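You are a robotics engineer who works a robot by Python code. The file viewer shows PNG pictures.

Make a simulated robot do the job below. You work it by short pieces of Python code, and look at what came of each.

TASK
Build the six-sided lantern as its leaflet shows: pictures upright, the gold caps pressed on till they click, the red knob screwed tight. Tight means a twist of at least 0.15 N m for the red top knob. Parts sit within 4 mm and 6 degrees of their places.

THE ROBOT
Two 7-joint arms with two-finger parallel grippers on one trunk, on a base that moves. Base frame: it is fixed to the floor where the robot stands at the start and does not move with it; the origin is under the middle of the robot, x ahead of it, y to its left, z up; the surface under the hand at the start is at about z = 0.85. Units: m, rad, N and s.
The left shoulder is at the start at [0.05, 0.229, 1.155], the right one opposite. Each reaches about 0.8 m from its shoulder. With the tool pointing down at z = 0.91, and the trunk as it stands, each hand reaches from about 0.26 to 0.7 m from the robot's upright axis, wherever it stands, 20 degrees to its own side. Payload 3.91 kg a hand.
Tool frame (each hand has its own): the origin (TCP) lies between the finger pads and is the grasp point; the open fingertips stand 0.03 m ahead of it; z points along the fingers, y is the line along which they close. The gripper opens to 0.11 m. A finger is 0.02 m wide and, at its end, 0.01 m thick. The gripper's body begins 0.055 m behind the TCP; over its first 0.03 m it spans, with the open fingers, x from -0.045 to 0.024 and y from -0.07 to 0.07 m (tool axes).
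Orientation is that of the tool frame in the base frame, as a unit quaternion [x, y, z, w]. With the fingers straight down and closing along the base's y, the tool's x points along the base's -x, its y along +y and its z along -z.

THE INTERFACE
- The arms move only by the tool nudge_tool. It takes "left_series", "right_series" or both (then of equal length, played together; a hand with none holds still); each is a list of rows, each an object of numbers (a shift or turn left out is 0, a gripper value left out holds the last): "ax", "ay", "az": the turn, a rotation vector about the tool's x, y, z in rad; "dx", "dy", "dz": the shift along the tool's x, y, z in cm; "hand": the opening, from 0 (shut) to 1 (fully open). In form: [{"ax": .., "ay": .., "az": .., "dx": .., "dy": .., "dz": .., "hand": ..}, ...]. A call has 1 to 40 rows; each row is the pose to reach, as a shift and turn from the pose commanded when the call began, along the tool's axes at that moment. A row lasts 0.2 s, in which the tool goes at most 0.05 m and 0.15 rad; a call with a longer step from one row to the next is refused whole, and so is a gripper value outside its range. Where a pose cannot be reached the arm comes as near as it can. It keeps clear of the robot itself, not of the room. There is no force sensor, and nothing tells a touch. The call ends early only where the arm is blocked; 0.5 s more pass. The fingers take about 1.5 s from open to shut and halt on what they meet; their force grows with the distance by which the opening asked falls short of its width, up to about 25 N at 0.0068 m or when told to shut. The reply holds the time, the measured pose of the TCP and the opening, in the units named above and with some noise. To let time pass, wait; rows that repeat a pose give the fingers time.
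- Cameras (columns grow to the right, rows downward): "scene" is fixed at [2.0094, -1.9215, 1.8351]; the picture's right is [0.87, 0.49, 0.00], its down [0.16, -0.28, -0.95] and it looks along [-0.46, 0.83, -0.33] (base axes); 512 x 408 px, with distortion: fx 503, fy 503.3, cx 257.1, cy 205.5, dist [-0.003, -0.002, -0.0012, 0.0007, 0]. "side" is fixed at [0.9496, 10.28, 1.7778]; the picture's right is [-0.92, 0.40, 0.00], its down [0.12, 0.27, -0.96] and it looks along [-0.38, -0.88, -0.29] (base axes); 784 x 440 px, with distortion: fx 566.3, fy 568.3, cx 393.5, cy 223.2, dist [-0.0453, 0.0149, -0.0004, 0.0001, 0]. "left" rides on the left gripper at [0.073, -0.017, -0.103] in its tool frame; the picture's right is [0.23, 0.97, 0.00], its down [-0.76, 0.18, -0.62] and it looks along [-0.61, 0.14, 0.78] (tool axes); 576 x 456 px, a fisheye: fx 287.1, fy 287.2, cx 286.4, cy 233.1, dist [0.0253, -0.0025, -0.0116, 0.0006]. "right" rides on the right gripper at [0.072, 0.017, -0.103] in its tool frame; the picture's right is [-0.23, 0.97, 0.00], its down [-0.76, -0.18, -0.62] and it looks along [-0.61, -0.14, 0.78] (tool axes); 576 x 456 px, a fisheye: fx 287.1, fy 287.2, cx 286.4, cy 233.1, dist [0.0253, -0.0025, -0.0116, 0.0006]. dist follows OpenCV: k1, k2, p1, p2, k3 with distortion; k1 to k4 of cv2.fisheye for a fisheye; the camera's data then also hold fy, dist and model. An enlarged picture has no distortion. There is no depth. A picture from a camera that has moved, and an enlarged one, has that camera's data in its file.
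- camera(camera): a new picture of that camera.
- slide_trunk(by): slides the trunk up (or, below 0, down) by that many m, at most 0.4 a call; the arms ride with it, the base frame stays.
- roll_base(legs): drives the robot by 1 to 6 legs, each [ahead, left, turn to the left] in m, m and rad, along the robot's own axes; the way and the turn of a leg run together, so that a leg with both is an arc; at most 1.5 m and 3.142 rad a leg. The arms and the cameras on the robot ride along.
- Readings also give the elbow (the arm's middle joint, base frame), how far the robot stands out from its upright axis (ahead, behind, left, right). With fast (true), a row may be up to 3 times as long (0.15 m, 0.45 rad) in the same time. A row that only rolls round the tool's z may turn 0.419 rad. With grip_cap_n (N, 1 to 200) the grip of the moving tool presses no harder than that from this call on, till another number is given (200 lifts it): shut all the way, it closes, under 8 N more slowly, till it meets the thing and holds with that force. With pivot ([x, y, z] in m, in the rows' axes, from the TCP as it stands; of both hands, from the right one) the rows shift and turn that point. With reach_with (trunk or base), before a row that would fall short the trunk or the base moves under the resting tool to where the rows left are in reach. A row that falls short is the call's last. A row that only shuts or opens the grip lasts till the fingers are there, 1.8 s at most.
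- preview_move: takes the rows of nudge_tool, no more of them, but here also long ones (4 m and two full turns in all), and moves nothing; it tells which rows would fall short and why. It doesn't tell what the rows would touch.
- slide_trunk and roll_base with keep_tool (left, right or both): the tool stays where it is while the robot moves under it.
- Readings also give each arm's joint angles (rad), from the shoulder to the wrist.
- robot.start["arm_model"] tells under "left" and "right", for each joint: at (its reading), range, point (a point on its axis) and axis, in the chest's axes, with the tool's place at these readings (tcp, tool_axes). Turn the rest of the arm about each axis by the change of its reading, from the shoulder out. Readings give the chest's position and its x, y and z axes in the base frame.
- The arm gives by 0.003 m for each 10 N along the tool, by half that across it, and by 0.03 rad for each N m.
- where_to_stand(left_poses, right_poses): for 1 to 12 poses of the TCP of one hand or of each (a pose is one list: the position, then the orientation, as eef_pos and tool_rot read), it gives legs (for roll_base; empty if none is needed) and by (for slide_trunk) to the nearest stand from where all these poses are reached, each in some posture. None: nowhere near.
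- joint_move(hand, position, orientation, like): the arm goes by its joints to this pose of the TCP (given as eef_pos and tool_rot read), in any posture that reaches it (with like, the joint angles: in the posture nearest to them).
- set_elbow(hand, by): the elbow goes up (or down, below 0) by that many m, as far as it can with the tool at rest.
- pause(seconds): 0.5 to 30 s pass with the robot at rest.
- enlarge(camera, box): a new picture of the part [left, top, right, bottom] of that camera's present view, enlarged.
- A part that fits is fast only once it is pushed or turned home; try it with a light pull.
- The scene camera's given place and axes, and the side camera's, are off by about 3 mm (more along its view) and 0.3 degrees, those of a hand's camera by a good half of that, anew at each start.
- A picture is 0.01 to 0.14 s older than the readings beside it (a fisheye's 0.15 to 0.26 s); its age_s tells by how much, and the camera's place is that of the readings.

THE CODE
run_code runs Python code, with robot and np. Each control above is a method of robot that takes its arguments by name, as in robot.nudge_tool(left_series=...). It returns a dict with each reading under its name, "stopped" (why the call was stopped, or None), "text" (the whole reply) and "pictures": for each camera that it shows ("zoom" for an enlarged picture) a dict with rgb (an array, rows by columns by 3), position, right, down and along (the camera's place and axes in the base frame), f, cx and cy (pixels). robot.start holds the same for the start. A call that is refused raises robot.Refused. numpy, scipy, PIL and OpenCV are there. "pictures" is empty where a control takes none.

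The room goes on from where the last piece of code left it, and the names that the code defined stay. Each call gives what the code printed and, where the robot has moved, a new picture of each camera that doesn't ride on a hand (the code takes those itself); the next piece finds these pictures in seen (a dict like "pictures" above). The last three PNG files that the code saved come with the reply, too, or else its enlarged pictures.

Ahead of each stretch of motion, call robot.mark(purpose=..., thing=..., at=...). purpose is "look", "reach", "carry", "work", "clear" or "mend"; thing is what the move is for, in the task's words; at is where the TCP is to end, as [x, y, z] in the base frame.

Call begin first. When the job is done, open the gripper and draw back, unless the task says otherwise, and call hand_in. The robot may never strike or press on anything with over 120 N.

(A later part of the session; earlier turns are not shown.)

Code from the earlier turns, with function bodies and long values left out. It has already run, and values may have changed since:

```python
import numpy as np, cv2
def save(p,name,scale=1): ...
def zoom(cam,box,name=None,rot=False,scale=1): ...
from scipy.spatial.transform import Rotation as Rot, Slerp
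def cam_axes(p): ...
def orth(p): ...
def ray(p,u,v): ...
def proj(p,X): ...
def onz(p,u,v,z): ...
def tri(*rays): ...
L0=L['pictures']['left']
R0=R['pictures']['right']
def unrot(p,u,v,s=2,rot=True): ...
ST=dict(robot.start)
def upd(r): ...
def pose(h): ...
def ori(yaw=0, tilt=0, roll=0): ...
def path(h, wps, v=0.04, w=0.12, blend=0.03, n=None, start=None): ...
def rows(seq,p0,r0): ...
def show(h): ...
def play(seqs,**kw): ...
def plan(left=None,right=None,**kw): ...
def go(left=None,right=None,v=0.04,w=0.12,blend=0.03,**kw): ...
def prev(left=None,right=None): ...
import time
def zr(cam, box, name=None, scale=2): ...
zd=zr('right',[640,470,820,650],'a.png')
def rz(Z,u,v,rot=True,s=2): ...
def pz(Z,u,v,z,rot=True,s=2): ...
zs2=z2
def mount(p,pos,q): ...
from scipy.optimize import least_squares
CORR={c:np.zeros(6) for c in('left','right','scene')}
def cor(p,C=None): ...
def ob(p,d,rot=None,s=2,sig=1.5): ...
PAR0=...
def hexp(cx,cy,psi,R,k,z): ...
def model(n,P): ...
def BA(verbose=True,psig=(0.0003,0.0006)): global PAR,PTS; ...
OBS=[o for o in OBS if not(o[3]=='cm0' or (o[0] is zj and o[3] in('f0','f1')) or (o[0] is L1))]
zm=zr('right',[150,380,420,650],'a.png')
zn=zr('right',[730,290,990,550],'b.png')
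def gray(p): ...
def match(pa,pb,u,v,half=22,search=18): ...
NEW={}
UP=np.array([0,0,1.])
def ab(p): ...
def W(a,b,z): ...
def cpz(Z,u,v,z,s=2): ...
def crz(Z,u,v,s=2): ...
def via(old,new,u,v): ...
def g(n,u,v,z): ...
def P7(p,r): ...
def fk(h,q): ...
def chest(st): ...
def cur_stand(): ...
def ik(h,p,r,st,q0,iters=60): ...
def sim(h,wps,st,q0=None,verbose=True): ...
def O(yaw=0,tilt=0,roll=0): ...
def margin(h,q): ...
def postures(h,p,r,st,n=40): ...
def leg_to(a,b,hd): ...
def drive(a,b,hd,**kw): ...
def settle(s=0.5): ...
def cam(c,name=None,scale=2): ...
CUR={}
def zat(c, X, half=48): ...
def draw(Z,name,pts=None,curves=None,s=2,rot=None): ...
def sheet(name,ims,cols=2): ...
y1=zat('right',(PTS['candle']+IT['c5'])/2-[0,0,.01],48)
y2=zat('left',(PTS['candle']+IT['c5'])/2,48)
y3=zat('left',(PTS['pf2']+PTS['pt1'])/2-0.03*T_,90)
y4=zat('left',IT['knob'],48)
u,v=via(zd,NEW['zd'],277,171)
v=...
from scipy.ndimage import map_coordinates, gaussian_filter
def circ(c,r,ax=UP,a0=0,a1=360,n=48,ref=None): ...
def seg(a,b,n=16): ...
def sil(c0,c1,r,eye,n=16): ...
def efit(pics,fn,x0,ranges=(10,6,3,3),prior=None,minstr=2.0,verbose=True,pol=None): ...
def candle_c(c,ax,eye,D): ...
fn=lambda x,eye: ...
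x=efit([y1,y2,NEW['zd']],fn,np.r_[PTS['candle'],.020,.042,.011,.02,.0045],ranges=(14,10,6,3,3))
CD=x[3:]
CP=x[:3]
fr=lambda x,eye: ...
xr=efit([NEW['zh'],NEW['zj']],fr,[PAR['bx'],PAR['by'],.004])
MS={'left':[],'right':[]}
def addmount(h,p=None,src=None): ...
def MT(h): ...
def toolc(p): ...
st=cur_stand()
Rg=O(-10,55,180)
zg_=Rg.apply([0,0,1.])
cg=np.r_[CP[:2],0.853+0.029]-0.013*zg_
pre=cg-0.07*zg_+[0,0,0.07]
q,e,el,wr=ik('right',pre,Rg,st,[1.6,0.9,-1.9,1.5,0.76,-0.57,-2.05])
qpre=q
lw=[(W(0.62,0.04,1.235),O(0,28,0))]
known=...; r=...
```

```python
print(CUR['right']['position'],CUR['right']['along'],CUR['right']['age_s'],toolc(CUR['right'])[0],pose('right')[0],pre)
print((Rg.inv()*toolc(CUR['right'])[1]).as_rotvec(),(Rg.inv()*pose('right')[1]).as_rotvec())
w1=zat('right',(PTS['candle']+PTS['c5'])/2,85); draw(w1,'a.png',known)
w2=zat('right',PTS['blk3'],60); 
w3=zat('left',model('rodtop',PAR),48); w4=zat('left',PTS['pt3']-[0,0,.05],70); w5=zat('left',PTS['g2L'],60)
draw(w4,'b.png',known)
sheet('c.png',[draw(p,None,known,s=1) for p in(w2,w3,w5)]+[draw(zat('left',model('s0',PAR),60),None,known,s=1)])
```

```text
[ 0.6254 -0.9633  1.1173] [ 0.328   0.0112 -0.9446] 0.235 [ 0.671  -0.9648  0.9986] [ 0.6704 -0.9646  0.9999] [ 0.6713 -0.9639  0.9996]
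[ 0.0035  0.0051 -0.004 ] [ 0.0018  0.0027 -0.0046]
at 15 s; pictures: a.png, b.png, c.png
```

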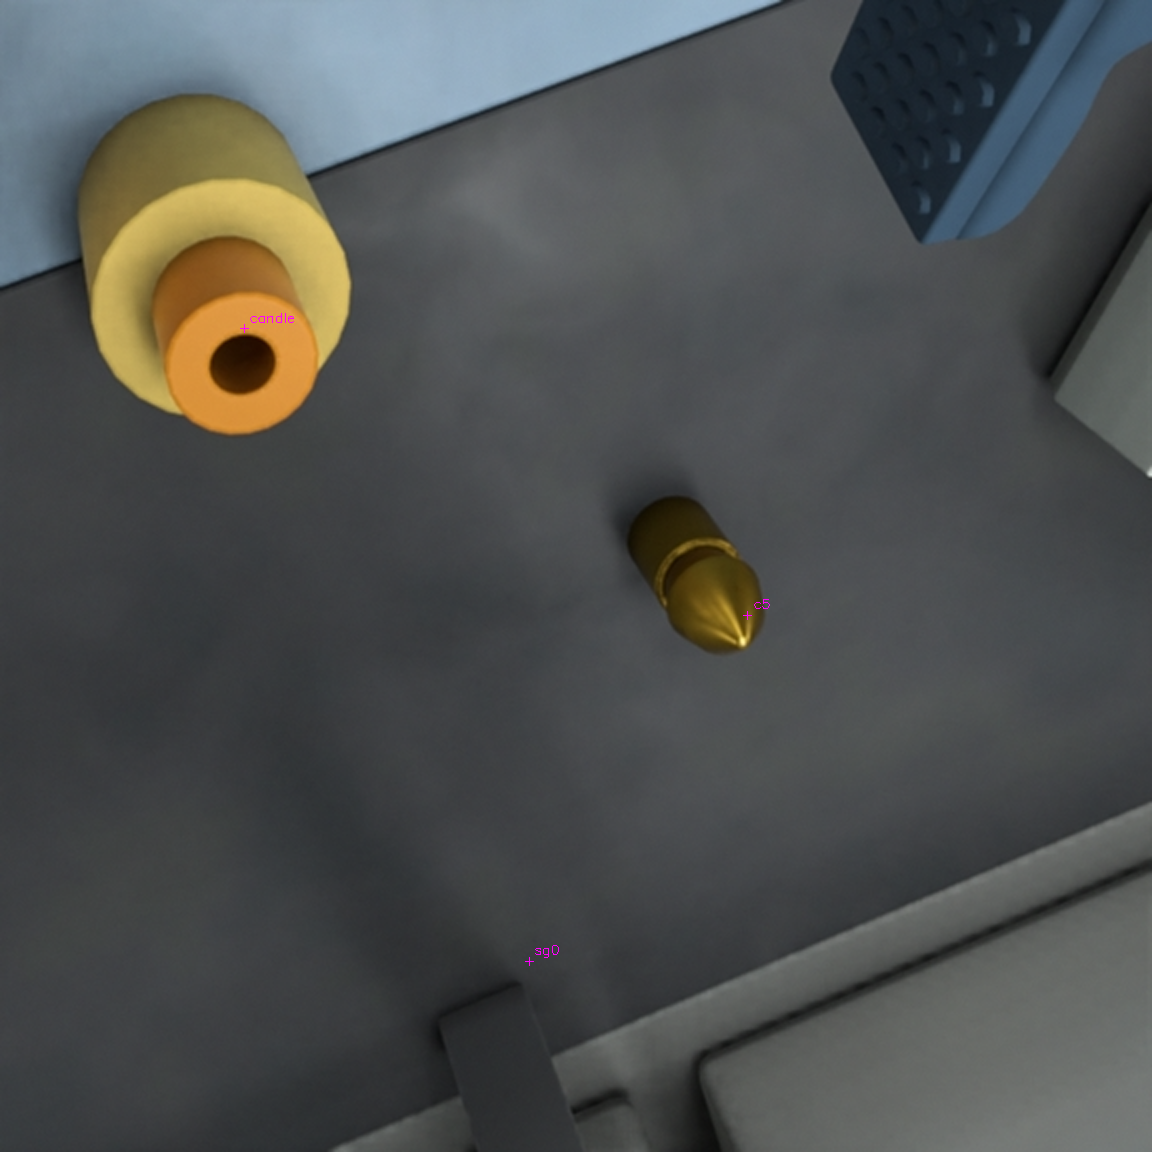

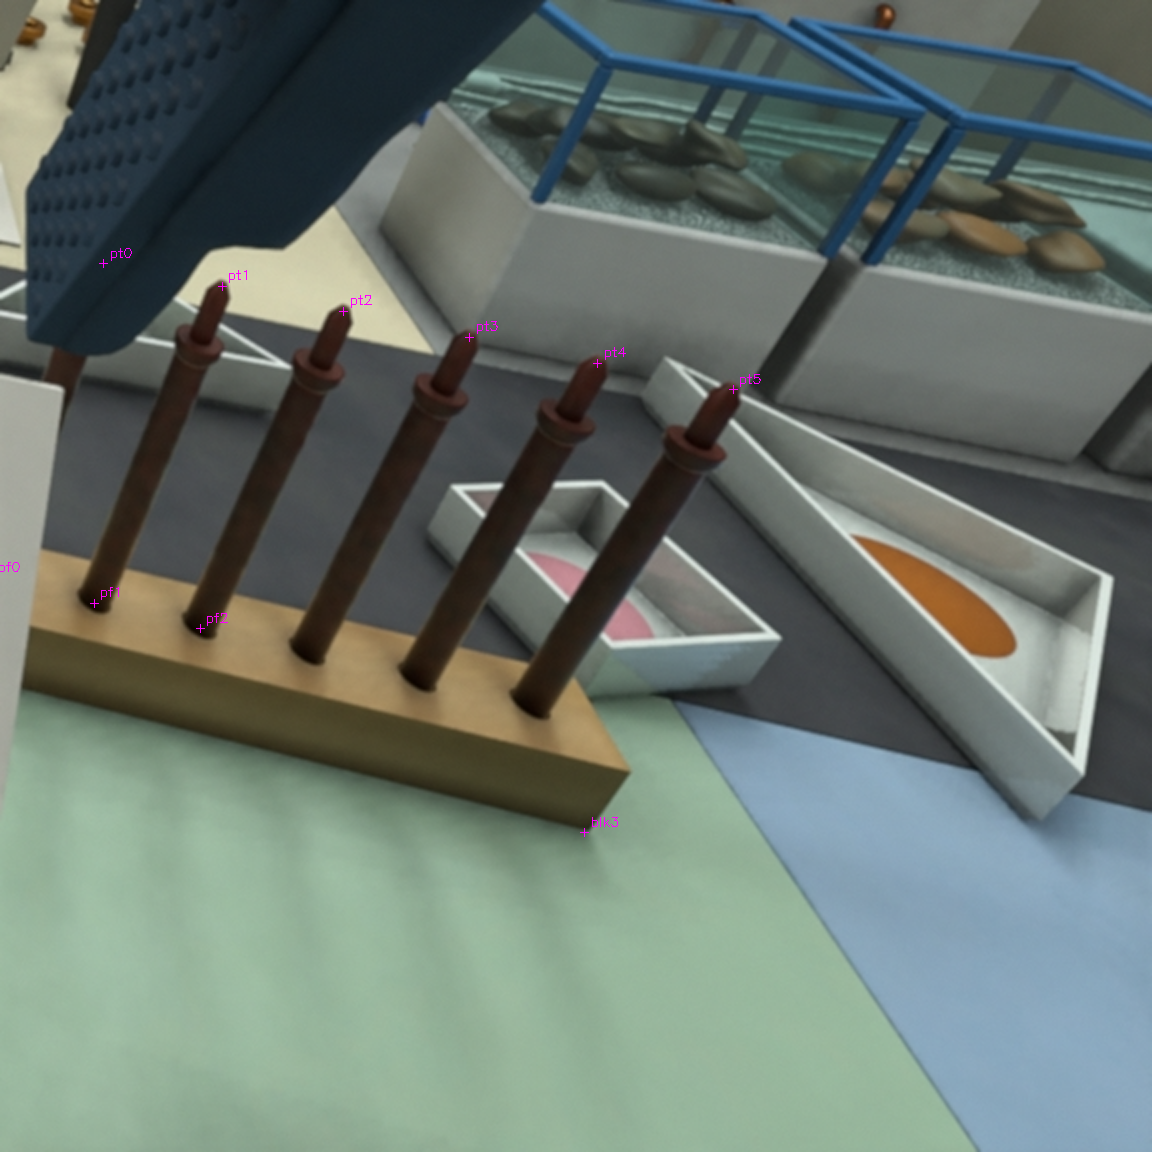

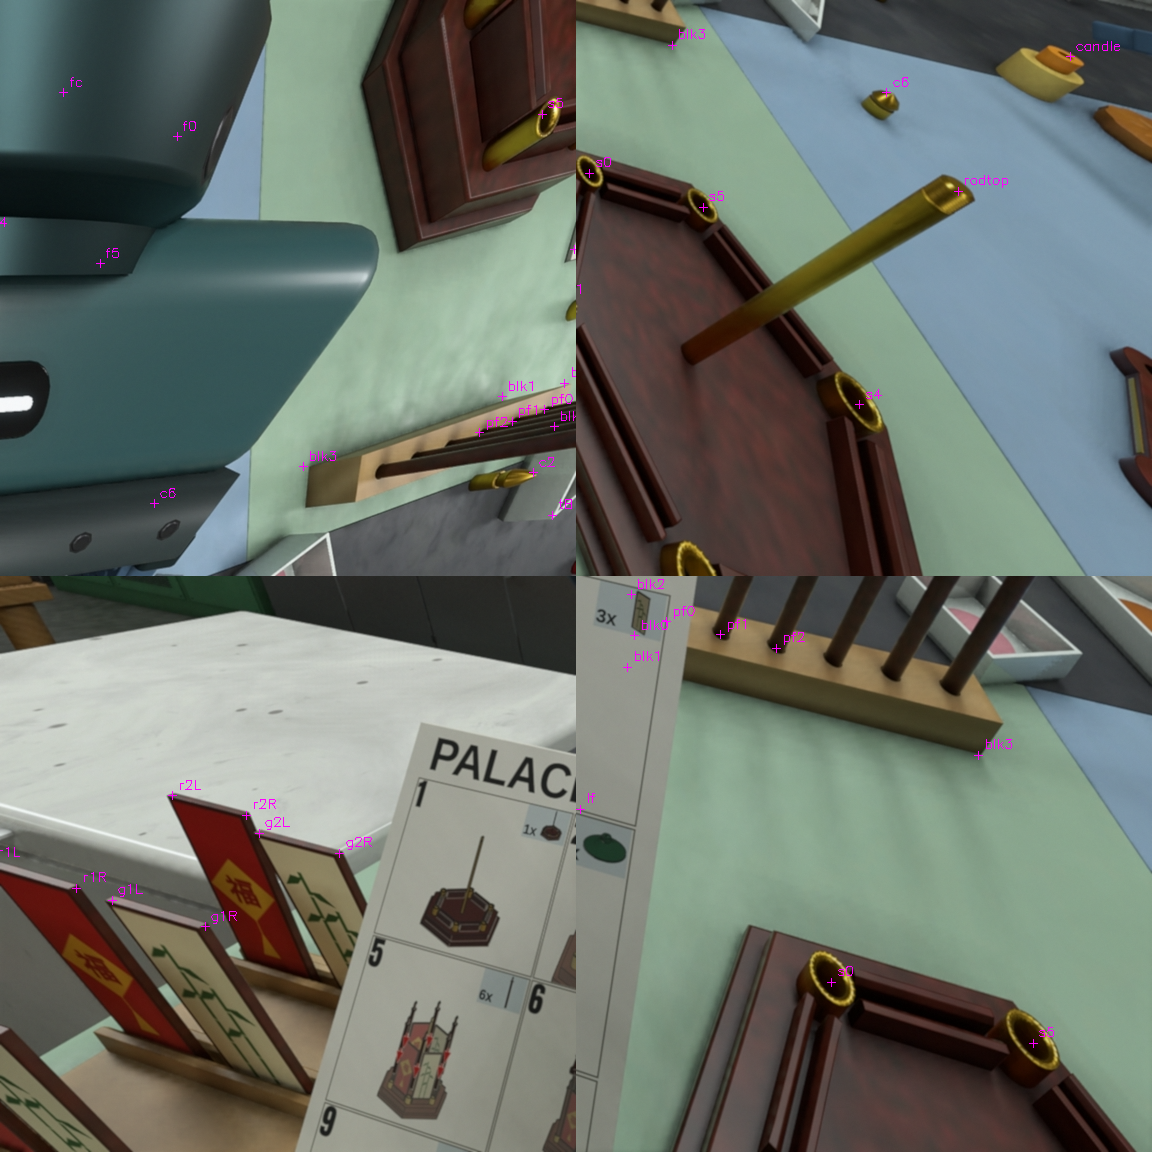

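```python
ob(w1,dict(candle=(242,364),c5=(743,646),sg0=(521,984)))
ob(w4,dict(pt1=(224,282),pt2=(345,306),pt3=(471,332),pt4=(599,357),pt5=(736,384),blk3=(586,829)),sig=2.5)
ob(w3,dict(rodtop=(958-576,190),s5=(702-576,205),s4=(858-576,402),c6=(886-576,92),candle=(1066-576,53)),s=1,sig=1.2)
ob(w5,dict(r2L=(170,795-576),r2R=(247,815-576),g2R=(338,852-576),r1R=(77,888-576),g1L=(109,901-576),g1R=(205,926-576)),s=1,sig=1.5)
ob(w2,dict(s5=(547,119),blk3=(308,467)),s=1,sig=2)
BA()
for k in('candle','c5','pt2','g1L'): print(k,PTS[k])
# fingertip inner corners in the tool frame
def in_tool(p,u,v,y,s=2):
    tp,Rm=toolc(p); o,d=crz(p,u,v,s); o=Rm.inv().apply(o-tp); d=Rm.inv().apply(d); return o+d*(y-o[1])/d[1]
print(in_tool(zm,963,850,.055),in_tool(zm,966,632,.055),in_tool(zn,222,967,-.055),in_tool(zn,116,777,-.055))
```

```text
rms 0.6003740114163076
{'bx': (0.5562, 0.0006), 'by': (-0.3534, 0.0004), 'bpsi': (-0.2382, 0.0011), 'Rs': (0.0851, 0.0001), 'zs': (0.9005, 0.001), 'zfl': (0.8804, 0.001), 'ztop': (1.1134, 0.0008), 'Rb': (0.1113, 0.0002), 'Rl': (0.1213, 0.0002), 'zl': (0.8621, 0.001), 'fx': (0.4578, 0.0006), 'fy': (-0.7091, 0.0008), 'fpsi': (0.4522, 0.0017), 'zf': (0.8643, 0.0013)}
left [-0.2677  2.3222 -0.3448 -0.832   1.8341 -0.3907] sd [0.7 0.8 0.8 1.  0.9 0.8]
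right [-0.7841  1.9301  2.8514 -1.2091  1.8284  0.6972] sd [0.5 0.6 0.8 0.9 0.9 0.8]
scene [-0.4318 -0.7857 -1.8421 -4.1446  0.8151 -1.1762] sd [2.4 2.4 3.1 1.1 1.1 1.4]
bad []
view rms [0.0779 0.1145 0.1317 0.2916 0.444  0.2826]
candle [ 0.7354 -0.9934  0.9136]
c5 [ 0.8531 -0.9536  0.8864]
pt2 [ 0.8271 -0.4099  1.0431]
g1L [0.741  0.3182 1.0239]
[0.0107 0.055  0.0272] [-0.0085  0.055   0.0272] [ 0.0121 -0.055   0.0242] [-0.0065 -0.055   0.0247]
at 15 s; pictures: none, as the robot has not moved
```

```python
fn=lambda x,eye: candle_c(x[:3],UP,eye,x[3:])
x=efit([y1,y2,w1],fn,np.r_[PTS['candle'],CD],ranges=(10,6,3,3)); CD=x[3:]; CP=x[:3]; ZT=x[2]-x[4]-x[6]; print('table',ZT)
x1=efit([w1],lambda x,eye: candle_c(x[:3],UP,eye,CD),CP); print(x1-CP)
yv=Rg.apply([0,1,0]); fw=np.cross(UP,yv)
for u,v in((464,466),(455,510),(430,535),(445,425)):
    e=cpz(CUR['right'],u,v,ZT+0.012)-CP; print('pastry edge',e@yv,e@fw)
cg=np.r_[CP[:2],ZT+0.030]-0.013*zg_
def op(w): return w/0.11
wps=[(cg-0.02*zg_+[0,0,0.025],Rg,op(0.055)),(cg,Rg,op(0.055),0.015)]
prev(right=wps)
robot.mark(purpose='reach',thing='lantern candle',at=[float(x) for x in cg])
go(right=wps,v=0.025)
settle(); cam('right'); addmount('right'); print('err',toolc(CUR['right'])[0]-cg)
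w6=zat('right',CP-[0,0,.02],130); draw(w6,'a.png',curves=candle_c(CP,UP,cor(w6)['position'],CD))
```

```text
efit [ 0.7353 -0.9931  0.9137  0.0198  0.0396  0.011   0.0203  0.0046] n 666 med 0.54 in 0.77
table 0.8537756229329051
efit [ 0.7364 -0.9936  0.9123] n 222 med 0.22 in 0.97
[ 0.0011 -0.0005 -0.0014]
pastry edge 0.031035970797942063 -0.03533170543317184
pastry edge 0.039206764050120024 -0.015117683408189779
pastry edge 0.05337982706350347 -0.00488467521003249
pastry edge 0.03588651416223841 -0.0555286383590456
every row is in reach
right p [ 0.726  -0.9889  0.89  ] z [ 0.7477 -0.3318 -0.5752] y [-0.4068 -0.9135 -0.0019] open 0.0546 q [ 1.37  0.95 -1.78  1.39  0.48 -0.6  -1.78] elb [ 0.31 -0.97  1.11]
err [-0.0003  0.0005 -0.0016]
at 18 s; pictures: scene, side, a.png
```

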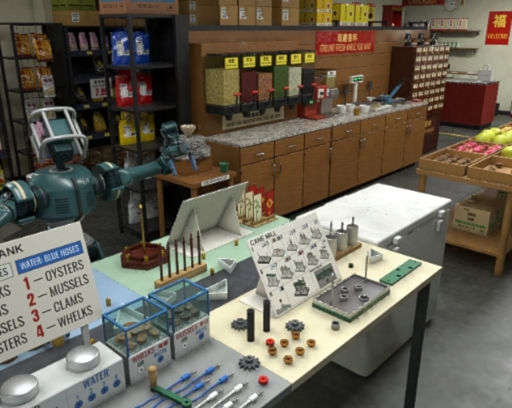

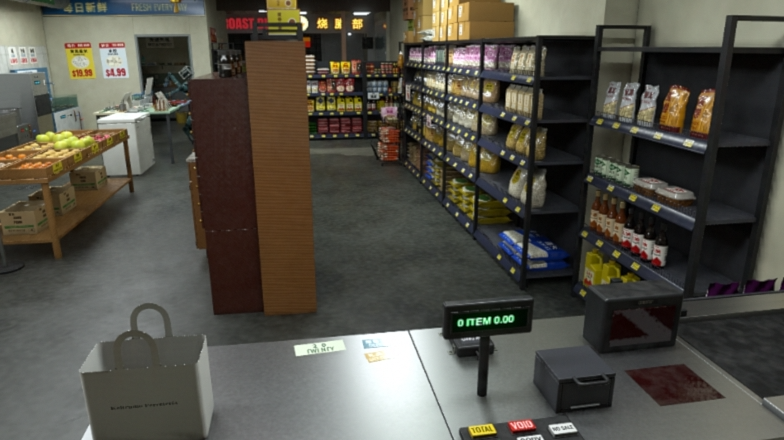

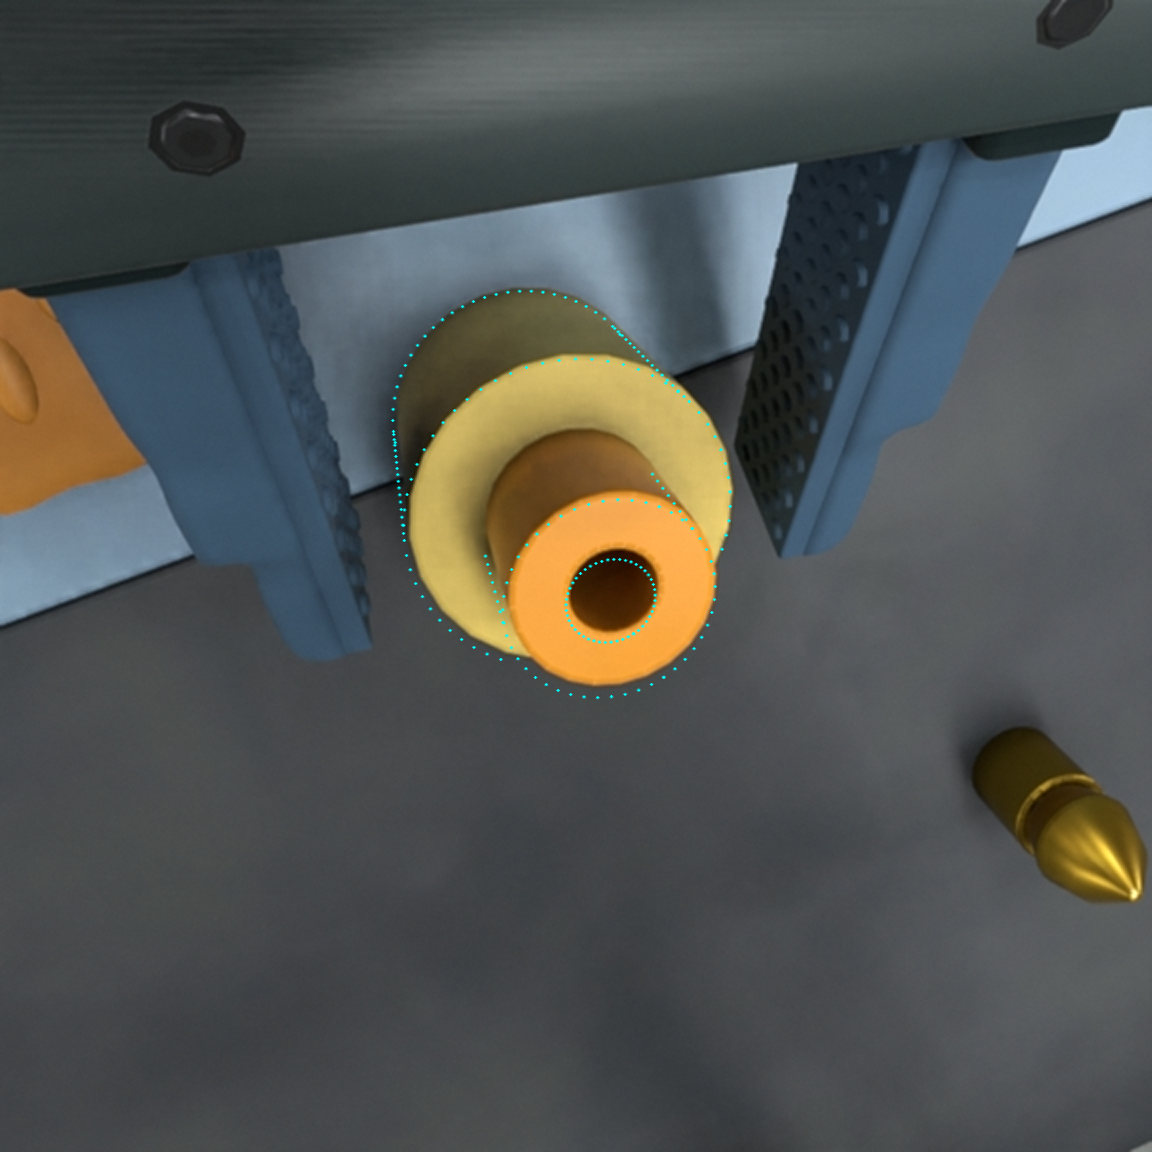

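```python
ob(w6,dict(candle=(614,590),c5=(1135,897)))
def sync(h):
    p,r=toolc(cam(h)); ST[h+'_eef_pos']=list(p); ST[h+'_tool_rot']=list(r.as_quat())
def look(*hs):
    settle()
    for h in ('left','right'):
        cam(h); addmount(h); sync(h)
def grip(h,val,n=1,**kw):
    r=upd(robot.nudge_tool(**{h+'_series':[{'hand':float(val)}]*n},**kw)); print('opening',r[h+'_opening'],r['stopped']); return r
x2=efit([w6],lambda x,eye: candle_c(x[:3],UP,eye,CD),CP); print(x2-CP)
tp6,R6=toolc(w6); ax_t=R6.inv().apply(UP); print('before',R6.inv().apply(x2-tp6),ax_t)
robot.mark(purpose='reach',thing='lantern candle',at=[float(x) for x in cg])
grip('right',0); look()
w7=zat('right',CP-[0,0,.02],100); tp,Rm=toolc(w7)
def tiltax(a,b,ax=UP): return Rot.from_rotvec([a,b,0]).apply(ax)
f5=lambda x,eye: candle_c(x[:3],tiltax(x[3],x[4]),eye,CD)
x3=efit([w7],f5,np.r_[x2,0,0]); print('after',Rm.inv().apply(x3[:3]-tp),Rm.inv().apply(tiltax(x3[3],x3[4])))
x3b=efit([w6],f5,np.r_[x2,0,0])
draw(w7,'a.png',curves=f5(x3,cor(w7)['position']),s=1)
BA(False); print(PAR,CORR)
```

```text
efit [ 0.7357 -0.9924  0.9116] n 222 med 0.37 in 0.93
[ 0.0004  0.0007 -0.0021]
before [ 0.0245 -0.0005 -0.0035] [ 0.8166 -0.0032 -0.5771]
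opening 0.0371 None
efit [ 0.7361 -0.9922  0.9112  0.0017  0.0054] n 222 med 0.45 in 0.82
after [ 0.0242 -0.0011 -0.0031] [ 0.8203 -0.0043 -0.5719]
efit [ 0.7358 -0.9924  0.9115 -0.001   0.0035] n 222 med 0.30 in 0.94
{'bx': np.float64(0.5559146369621784), 'by': np.float64(-0.3529431046004716), 'bpsi': np.float64(-0.237952291909586), 'Rs': np.float64(0.08511538041038251), 'zs': np.float64(0.9002846694639332), 'zfl': np.float64(0.8802188668988817), 'ztop': np.float64(1.1131925680476564), 'Rb': np.float64(0.11123284401253744), 'Rl': np.float64(0.12122767845503216), 'zl': np.float64(0.8619541531129437), 'fx': np.float64(0.4576135225183629), 'fy': np.float64(-0.708568373007453), 'fpsi': np.float64(0.45238006389807034), 'zf': np.float64(0.8641876198579213)} {'left': array([ 0.    ,  0.002 , -0.0005, -0.0007,  0.0022, -0.0005]), 'right': array([-0.0006,  0.0014,  0.0027, -0.0014,  0.0019,  0.0005]), 'scene': array([-0.0003, -0.0007, -0.0008, -0.0041,  0.0007, -0.0011])}
at 19 s; pictures: scene, side, a.png
```

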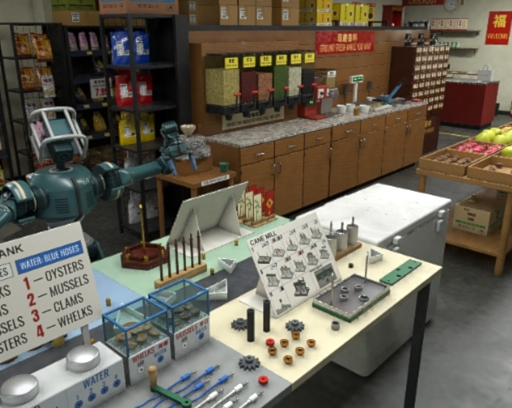

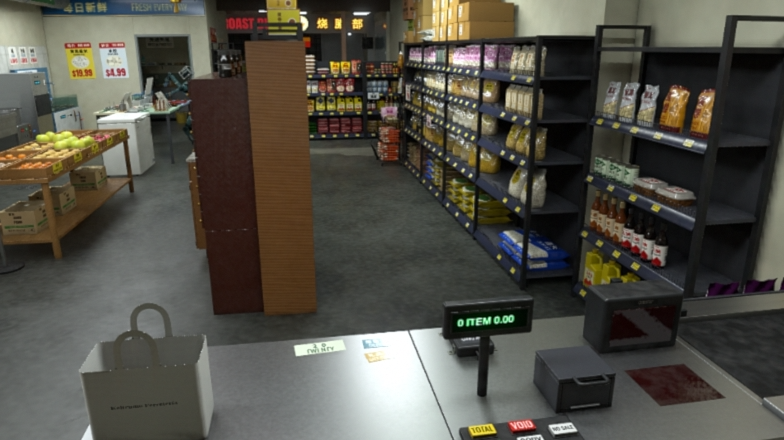

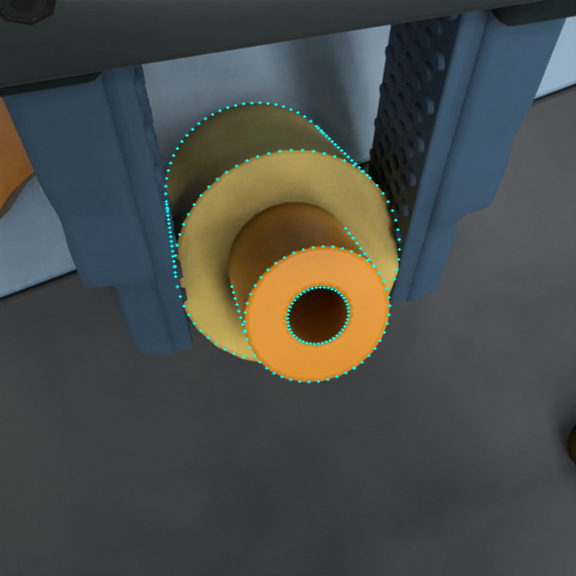

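```python
for h in MS:
    T=np.array([t for t,A in MS[h]]); print(h,T.mean(0),T.std(0)); print(T)
    A0=MT(h)[1]; print(np.array([Rot.from_matrix(A0.T@A).as_rotvec() for t,A in MS[h]])*1000)
```

```text
left [ 0.0745 -0.0163 -0.1031] [0.0008 0.0001 0.0007]
[[ 0.0731 -0.0165 -0.1019]
 [ 0.075  -0.0164 -0.103 ]
 [ 0.075  -0.0162 -0.1037]
 [ 0.075  -0.0162 -0.1037]]
[[ 0.587  -0.24    0.5008]
 [-4.3967 -2.2425 -0.246 ]
 [-0.614   0.4724 -1.4578]
 [-0.6254  0.4832 -1.3207]]
right [ 0.0723  0.017  -0.1024] [0.0007 0.0004 0.0008]
[[ 0.0734  0.0171 -0.1035]
 [ 0.0712  0.0177 -0.1015]
 [ 0.0724  0.017  -0.1014]
 [ 0.0722  0.0167 -0.1027]
 [ 0.0721  0.0164 -0.1029]]
[[-1.1353 -0.151   0.2511]
 [-1.504   1.2901 -0.8155]
 [-1.6982 -3.0635 -0.5902]
 [-2.9241  2.151   0.3212]
 [ 2.2125  1.3003 -1.6903]]
at 19 s; pictures: none, as the robot has not moved
```

```python
def MT(h):
    s=1 if h=='right' else -1; c,sn=0.97378,0.22750; ca,sa=0.7814,np.sqrt(1-0.7814**2)
    return np.array([0.0725,s*0.0169,-0.1029]),np.array([[-s*sn,c,0],[-ca*c,-s*ca*sn,-sa],[-sa*c,-s*sa*sn,ca]])
print(MT('left'))
PAR0.update(Fx=0.0095,Fy=0.0005,Fz=0.0297); PRI={'Fx':(0.0097,0.0005),'Fy':(0.0005,0.0007),'Fz':(0.0298,0.0005)}
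_model=model
def BA(verbose=True,psig=(0.0003,0.0006)):
    global PAR,PTS,VIEW
    isF=lambda n: isinstance(n,tuple)
    names=sorted({o[3] for o in OBS if not isF(o[3]) and model(o[3],PAR0) is None})
    X0={}
    for n in names:
        os_=[o for o in OBS if o[3]==n]
        if len({tuple(o[0]['position']) for o in os_})>1: X0[n]=tri(*[ray(cor(o[0]),o[1],o[2]) for o in os_])[0]
    names=list(X0); keys=list(PAR0); cams=list(CORR)
    use=[o for o in OBS if isF(o[3]) or o[3] in X0 or model(o[3],PAR0) is not None]
    pics={}
    for o in use: pics.setdefault((id(o[0]),isF(o[3])),[]).append(o)
    views=sorted({(o[0]['cam'],)+tuple(o[0]['position']) for o in use if o[0]['cam']!='scene'})
    x0=np.concatenate([[PAR0[k] for k in keys]]+[CORR[c] for c in cams]+[X0[n] for n in names]+[np.zeros(6*len(views))])
    TC={k:toolc(v[0][0]) for k,v in pics.items() if k[1]}
    def un(x):
        P=dict(zip(keys,x)); i=len(keys); C={c:x[i+6*j:i+6*j+6] for j,c in enumerate(cams)}; i+=6*len(cams)
        X={n:x[i+3*j:i+3*j+3] for j,n in enumerate(names)}; i+=3*len(names)
        V={v:x[i+6*j:i+6*j+6] for j,v in enumerate(views)}
        return P,C,X,V
    def res(x,lab=False):
        P,C,X,V=un(x); out=[]; labs=[]
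        for key,os_ in pics.items():
            p=os_[0][0]; c=p['cam']
            if key[1]:
                q=cor(p,C); tp,Rm=TC[key]
                pts=tp+Rm.apply([[o[3][1]*P['Fx'],o[3][0]*(o[3][2]/2+P['Fy']),P['Fz']] for o in os_])
            else:
                q=cor(p,{c:C[c]+V.get((c,)+tuple(p['position']),0)})
                pts=np.array([X[o[3]] if o[3] in X else model(o[3],P) for o in os_])
            e=(np.atleast_2d(proj(q,pts))-np.array([o[1:3] for o in os_]))/np.array([o[4] for o in os_])[:,None]
            out.append(e.ravel()); labs+=[(c,round(p['f']),o[3],ee) for o,ee in zip(os_,e)]
        if lab: return labs
        for c in cams:
            k=1 if c=='scene' else .6
            out.append(C[c]/(k*np.array([.003,.003,.005,.0052,.0052,.0052])))
        for v in views: out.append(V[v]/np.repeat(psig,3))
        out.append((x[:len(keys)]-x0[:len(keys)])/1.0); out.append([(P[k]-m)/sg for k,(m,sg) in PRI.items()])
        return np.concatenate(out)
    s=least_squares(res,x0,loss='soft_l1',f_scale=2,x_scale=1e-3,max_nfev=25)
    PAR,C,PTS,VIEW=un(s.x); CORR.update(C); PAR0.update(PAR)
    cov=np.linalg.pinv(s.jac.T@s.jac); sd=np.sqrt(np.diag(cov)); Ps,Cs,_,_=un(sd)
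    if verbose:
        print('rms %.2f'%np.sqrt(np.mean(s.fun**2)),' '.join('%s=%.4f'%kv for kv in PAR.items()))
        for c in cams: print(c,np.round(C[c]*1000,2),'sd',np.round(Cs[c]*1000,1))
        print('bad',[(a,b,c,np.round(e,1)) for a,b,c,e in res(s.x,True) if np.hypot(*e)>2.5])
        print('view rms',np.sqrt(np.mean(np.array(list(VIEW.values()))**2,0))*1000)
ob(zm,{(1,1,.11):(963,851),(1,-1,.11):(967,631)},sig=4); ob(zn,{(-1,1,.11):(221,968),(-1,-1,.11):(115,777)},sig=4)
ob(w6,{(1,1,.0546):(372,648),(-1,1,.0546):(780,557),(-1,-1,.0546):(734,447)},sig=3)
ob(w1,{(-1,1,.11):(922,244),(-1,-1,.11):(830,78)},sig=4)
ob(w4,{(-1,1,.11):(27,341),(-1,-1,.11):(27,188)},sig=4)
v1=zr('left',[260,380,440,560],'a.png',2); v1['cam']='left'
t0=time.time(); BA(); print(time.time()-t0, PTS['candle'])
```

```text
(array([ 0.0725, -0.0169, -0.1029]), array([[ 0.2275,  0.9738,  0.    ],
       [-0.7609,  0.1778, -0.624 ],
       [-0.6077,  0.142 ,  0.7814]]))
rms 0.64 bx=0.5563 by=-0.3531 bpsi=-0.2370 Rs=0.0851 zs=0.8985 zfl=0.8784 ztop=1.1116 Rb=0.1112 Rl=0.1212 zl=0.8601 fx=0.4583 fy=-0.7089 fpsi=0.4531 zf=0.8625 Fx=0.0096 Fy=0.0009 Fz=0.0292
left [-0.03 -0.4   0.13 -1.74  2.82 -1.23] sd [0.4 0.5 0.7 1.  0.9 0.7]
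right [ 0.07  0.66  4.34 -1.2   1.62 -0.7 ] sd [0.2 0.4 0.6 0.8 0.8 0.7]
scene [-0.02 -0.    0.62 -4.73  0.56 -1.02] sd [2.3 2.3 3.  1.  1.  1.4]
bad [('left', 378, 'rodfoot', array([ 2.3, -1.7])), ('scene', 2057, 'rodfoot', array([1. , 2.6]))]
view rms [0.1356 0.357  0.169  0.4494 0.4398 0.3021]
20.207463026046753 [ 0.7367 -0.9941  0.911 ]
at 19 s; pictures: a.png
```

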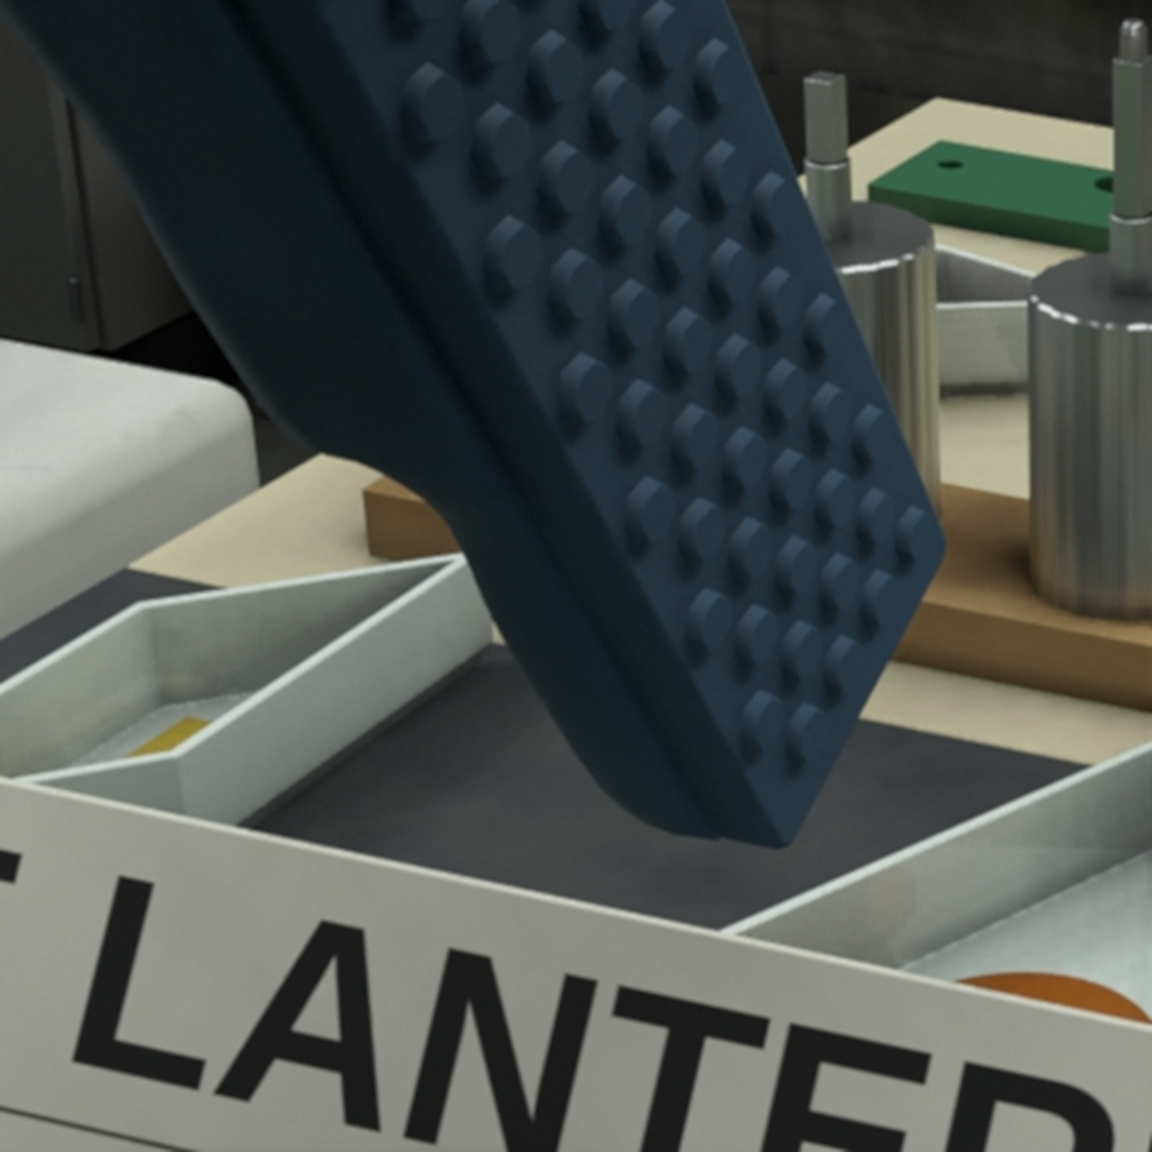

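```python
ob(v1,{(1,1,.11):(788,850),(1,-1,.11):(947,546)},sig=4); BA()
tp,Rm=toolc(w7); x3=efit([w7],f5,x3); ctop=Rm.inv().apply(x3[:3]-tp); cax=Rm.inv().apply(tiltax(x3[3],x3[4])); print(ctop,cax,x3[2]-CD[1]-CD[3])
cax0=toolc(w6)[1].inv().apply(UP); cbot=ctop-cax0*(CD[1]+CD[3]); print('bottom in tool',cbot,cax0)
def upright(Rt,ax):
    v=Rt.apply(ax); c=np.cross(v,UP); return Rot.from_rotvec(c/max(np.linalg.norm(c),1e-12)*np.arctan2(np.linalg.norm(c),v@UP))*Rt
sync('right'); Rp=upright(O(50,55,180),cax0); fwp=Rp.apply([0,0,1.])*[1,1,0]; fwp/=np.linalg.norm(fwp)
RT=model('rodtop',PAR); tg=RT+[0,0,0.012]-0.06*fwp-Rp.apply(cbot)
p0,r0=pose('right')
wps=[(p0+[0,0,0.07],r0),(W(0.72,-0.52,1.16),O(20,55,180)),(tg,Rp)]
sim('right',wps+[(RT+[0,0,0.012]-Rp.apply(cbot),Rp),(model('rodfoot',PAR)-Rp.apply(cbot),Rp)],cur_stand())
r=prev(right=wps+[(RT+[0,0,0.012]-Rp.apply(cbot),Rp),(model('rodfoot',PAR)-Rp.apply(cbot),Rp)])
if 'every row' in r['text']:
    robot.mark(purpose='carry',thing='lantern candle',at=[float(x) for x in tg])
    go(right=wps,v=0.035,blend=0.05); look()
    known={**PTS,**{n:model(n,PAR) for n in ['rodtop','rodfoot','fc']+['s%d'%k for k in range(6)]+['f%d'%k for k in range(6)]}}
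    tp,Rm=pose('right'); print('err',tp-tg,(Rp.inv()*Rm).as_rotvec())
    draw(CUR['right'],'a.png',known)
    w8=zat('right',RT-0.02*fwp+[0,0,.01],100); draw(w8,'b.png',known,curves=candle_c(tp+Rm.apply(ctop),Rm.apply(cax0),cor(w8)['position'],CD))
```

```text
rms 0.64 bx=0.5562 by=-0.3531 bpsi=-0.2367 Rs=0.0851 zs=0.8982 zfl=0.8781 ztop=1.1114 Rb=0.1112 Rl=0.1213 zl=0.8598 fx=0.4583 fy=-0.7089 fpsi=0.4536 zf=0.8623 Fx=0.0096 Fy=0.0008 Fz=0.0292
left [ 0.31 -0.83 -0.08 -1.96  3.02 -1.72] sd [0.2 0.4 0.7 1.  0.9 0.7]
right [ 0.06  0.61  4.49 -1.09  1.81 -0.96] sd [0.2 0.4 0.6 0.8 0.8 0.7]
scene [ 0.32 -0.2   1.13 -4.9   0.37 -1.1 ] sd [2.3 2.3 3.  1.  1.  1.4]
bad [('left', 378, 'rodfoot', array([ 2.3, -1.7])), ('scene', 2057, 'rodfoot', array([1. , 2.6]))]
view rms [0.131  0.3862 0.1946 0.4808 0.4336 0.3142]
efit [ 0.7372 -0.9936  0.9098  0.0012  0.0053] n 222 med 0.45 in 0.84
[ 0.0233 -0.0001 -0.0012] [ 0.82   -0.0043 -0.5724] 0.8498920779728124
bottom in tool [-0.0256  0.      0.0334] [ 0.8167 -0.0029 -0.5771]
right to [ 0.938 -0.79   0.96 ] err 0.0000 worst 0.0000 q [ 1.53  1.02 -1.79  1.49  0.67 -0.69 -1.94] elb [ 0.52 -0.88  1.15] wr [ 0.79 -0.76  1.07]
right to [ 0.72 -0.52  1.16] err 0.0002 worst 0.0002 q [ 1.99  0.95 -1.55  2.37  1.12 -1.24 -1.92] elb [ 0.52 -0.87  1.24] wr [ 0.57 -0.57  1.27]
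right to [ 0.577 -0.268  1.164] err 0.0001 worst 0.0001 q [ 2.05  0.16 -1.43  2.24  1.12 -1.21 -1.67] elb [ 0.61 -0.66  1.3 ] wr [ 0.48 -0.39  1.27]
right to [ 0.616 -0.222  1.164] err 0.0000 worst 0.0000 q [ 2.02  0.06 -1.48  2.02  1.09 -1.13 -1.78] elb [ 0.62 -0.62  1.29] wr [ 0.52 -0.34  1.27]
right to [ 0.616 -0.222  0.918] err 0.0002 worst 0.0002 q [ 1.55 -0.06 -2.    2.01  0.31 -1.1  -1.43] elb [ 0.64 -0.59  1.14] wr [ 0.52 -0.34  1.03]
every row is in reach
right p [ 0.4964 -0.396   1.1636] z [ 0.6556  0.4834 -0.5801] y [ 0.5916 -0.8062 -0.0032] open 0.0371 q [ 2.05  0.15 -1.43  2.23  1.12 -1.21 -1.68] elb [ 0.44 -0.78  1.3 ]
err [-0.001   0.001   0.0008] [ 0.0012 -0.0023  0.0004]
at 25 s; pictures: scene, side, a.png, b.png
```

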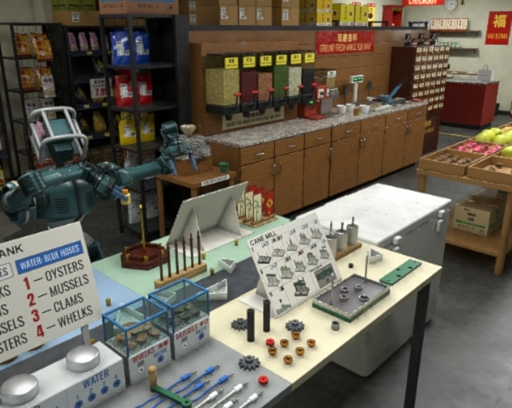

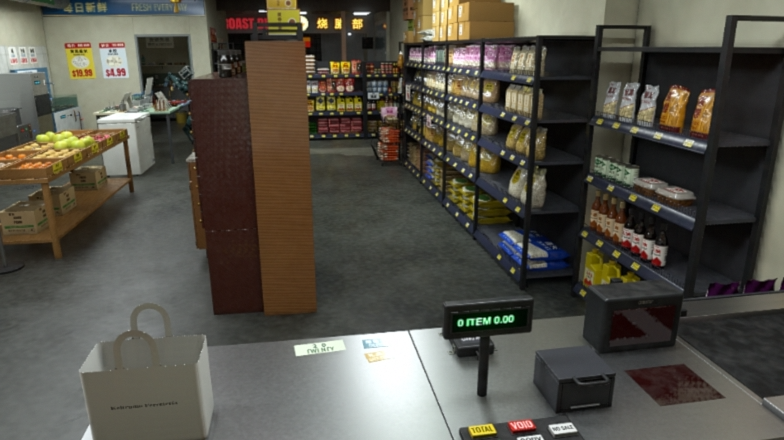

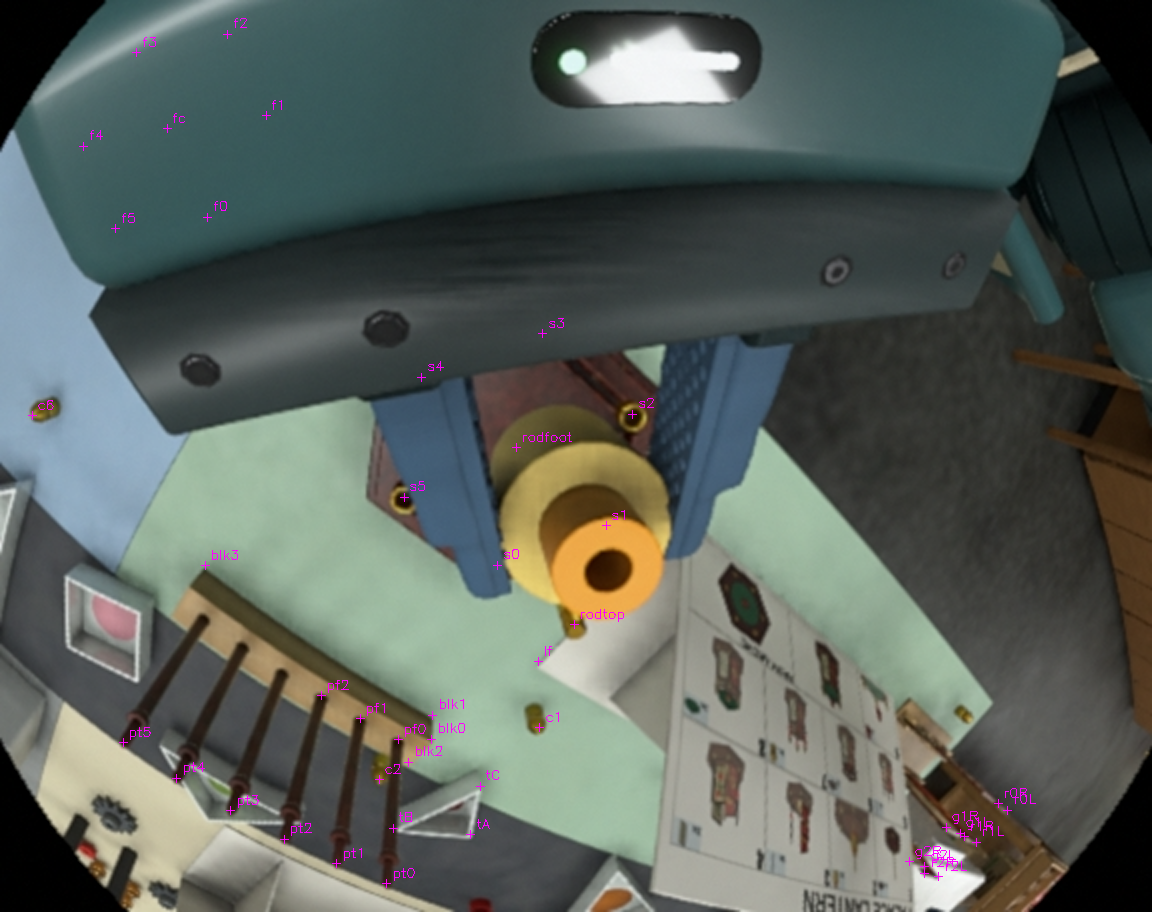

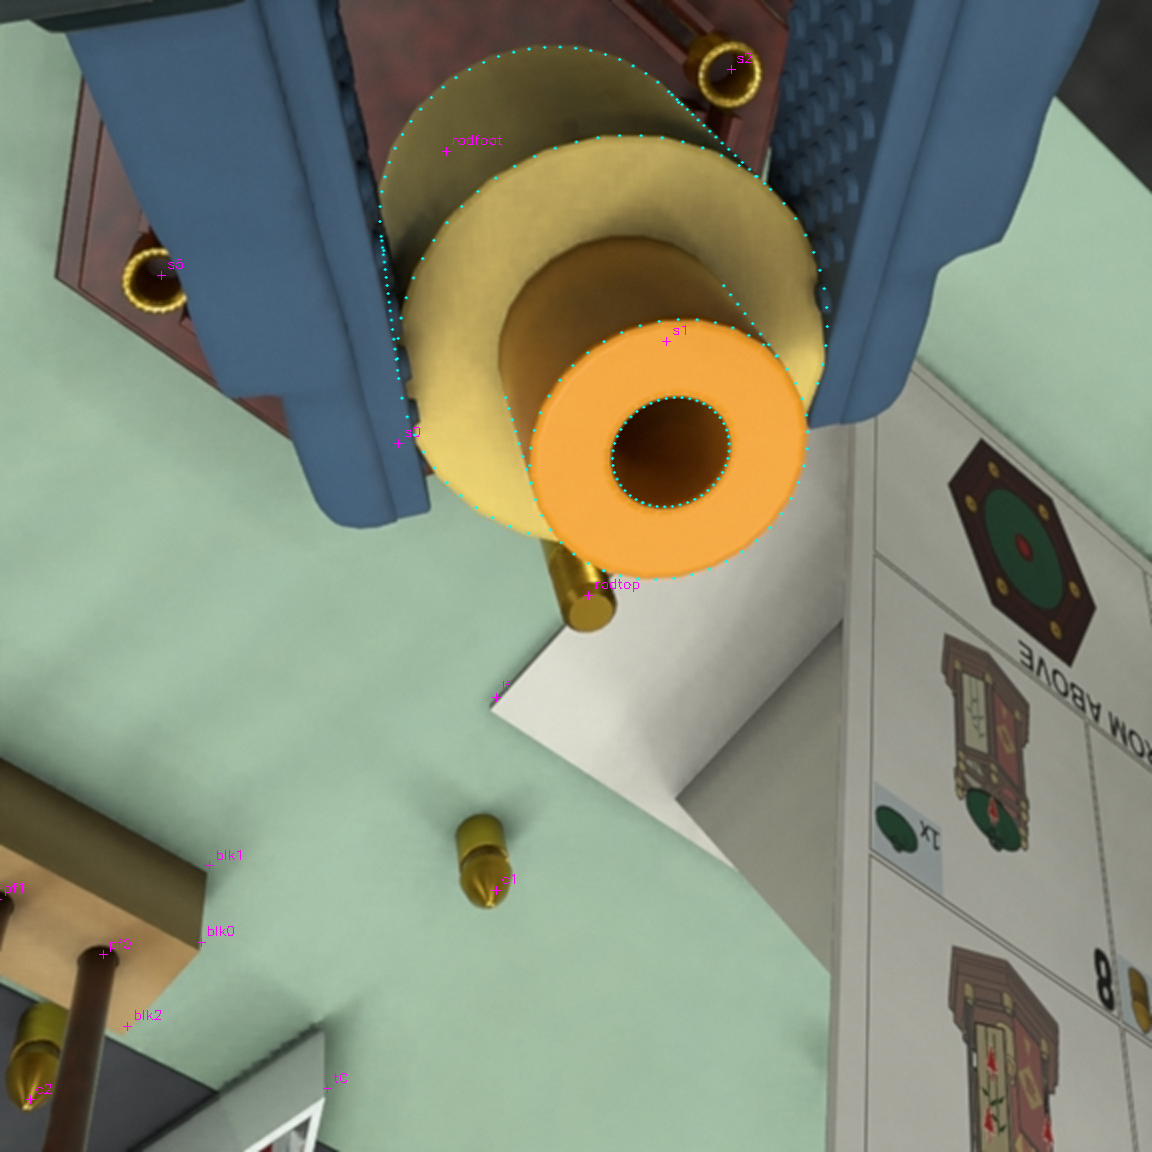

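```python
ob(w8,dict(rodtop=(589,612),s2=(729,74),s5=(158,280),lf=(491,709),c1=(490,903),c2=(27,1107),blk0=(199,951),blk1=(207,873),tC=(323,1100)))
for ps in((0.0003,0.0006),(0.0008,0.002)):
    BA(psig=ps)
    for k,v in VIEW.items(): print(k[0],np.round(k[1:],2),np.round(v*1000,1))
w9=zat('left',RT-0.03*fwp+[0,0,.02],48); draw(w9,'a.png',{'rt':model('rodtop',PAR)},curves=candle_c(tp+Rm.apply(ctop),Rm.apply(cax0),cor(w9)['position'],CD))
cam('scene'); ws=zat('scene',RT-0.03*fwp+[0,0,.02],32); draw(ws,'b.png',{'rt':model('rodtop',PAR)},curves=candle_c(tp+Rm.apply(ctop),Rm.apply(cax0),cor(ws)['position'],CD))
```

```text
rms 0.70 bx=0.5566 by=-0.3531 bpsi=-0.2373 Rs=0.0852 zs=0.8987 zfl=0.8788 ztop=1.1122 Rb=0.1112 Rl=0.1213 zl=0.8604 fx=0.4583 fy=-0.7089 fpsi=0.4524 zf=0.8627 Fx=0.0096 Fy=0.0006 Fz=0.0284
left [ 0.46 -0.47 -0.01 -2.5   2.11 -1.43] sd [0.2 0.4 0.6 1.  0.8 0.7]
right [ 0.25  1.02  4.52 -1.21  0.78 -0.37] sd [0.2 0.4 0.5 0.7 0.6 0.6]
scene [-0.49 -0.6   0.02 -4.89  0.92 -0.94] sd [2.3 2.3 2.9 1.  1.  1.3]
bad [('right', 1559, 's4', array([-2.1, -1.3])), ('left', 378, 'rodfoot', array([ 2.3, -1.6])), ('scene', 2057, 'rodfoot', array([1. , 2.5])), ('right', 589, 'c1', array([1.1, 3. ])), ('scene', 2286, 'lf', array([ 2.3, -0.9])), ('left', 367, 'rodtop', array([-0.5,  2.5]))]
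view rms [0.096  0.3787 0.2364 0.5281 0.428  0.333 ]
left [0.34 0.04 1.25] [-0.2  0.2 -0.1 -0.2 -0.5 -0.5]
left [0.34 0.1  1.3 ] [ 0.1  0.1  0.2 -0.2  0.7 -0.4]
left [ 0.5  -0.09  1.29] [-0.1  0.1  0.1  0.4 -0.4  0.5]
left [ 0.54 -0.44  1.3 ] [ 0.1  0.4  0.2 -0.5  0.2  0.4]
right [ 0.3  -0.34  1.31] [ 0.   0.1 -0.  -0.1 -0.   0.6]
right [ 0.35 -0.38  1.33] [-0.  -0.5 -0.5  1.1  0.9 -0.1]
right [ 0.35 -0.38  1.33] [ 0.  0. -0.  0. -0.  0.]
right [ 0.43 -0.91  1.33] [-0.1 -0.   0.1  0.  -0.4 -0.2]
right [ 0.47 -0.43  1.28] [ 0.   0.6  0.4 -1.  -0.3 -0.1]
right [ 0.63 -0.96  1.12] [-0.1  0.5  0.2 -0.3 -0.  -0.2]
right [ 0.68 -0.99  1.01] [ 0.1 -0.7 -0.3  0.4 -0.1  0.1]
rms 0.59 bx=0.5564 by=-0.3528 bpsi=-0.2370 Rs=0.0851 zs=0.8981 zfl=0.8781 ztop=1.1114 Rb=0.1112 Rl=0.1212 zl=0.8598 fx=0.4584 fy=-0.7085 fpsi=0.4530 zf=0.8620 Fx=0.0096 Fy=0.0007 Fz=0.0293
left [ 0.32 -0.72  0.16 -0.51  2.72 -1.51] sd [0.3 0.4 0.8 1.4 1.4 1.2]
right [ 0.25  0.51  5.05 -1.15  0.93 -0.52] sd [0.2 0.4 0.8 1.1 1.2 1.1]
scene [-0.06 -0.71  0.08 -5.14  0.84 -0.9 ] sd [2.4 2.5 3.5 1.1 1.1 1.4]
bad [('left', 378, 'rodfoot', array([ 2.2, -1.8])), ('scene', 2057, 'rodfoot', array([0.9, 2.6])), ('right', 589, 'c1', array([1.1, 2.6]))]
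view rms [0.1961 0.6156 0.4885 0.8372 0.9613 0.9805]
left [0.34 0.04 1.25] [-0.3  0.6 -0.3 -1.1 -1.4 -1.8]
left [0.34 0.1  1.3 ] [ 0.2  0.3  0.3 -0.6  1.1 -0.3]
left [ 0.5  -0.09  1.29] [-0.1  0.4  0.5  0.6 -0.1  1.1]
left [ 0.54 -0.44  1.3 ] [ 0.2  0.6  0.3 -1.3  1.2  0.4]
right [ 0.3  -0.34  1.31] [ 0.   0.2 -0.  -0.3  0.2  2. ]
right [ 0.35 -0.38  1.33] [-0.4 -0.8 -1.   1.   1.9  0.1]
right [ 0.35 -0.38  1.33] [ 0.  0. -0. -0.  0. -0.]
right [ 0.43 -0.91  1.33] [-0.   0.   0.1  0.2 -0.6  0. ]
right [ 0.47 -0.43  1.28] [ 0.1  1.3  1.  -1.2 -1.1 -1.1]
right [ 0.63 -0.96  1.12] [-0.1  0.7  0.3 -1.2  0.1 -0.9]
right [ 0.68 -0.99  1.01] [ 0.2 -0.4 -0.3  0.5 -0.1  0.1]
at 25 s; pictures: a.png, b.png
```

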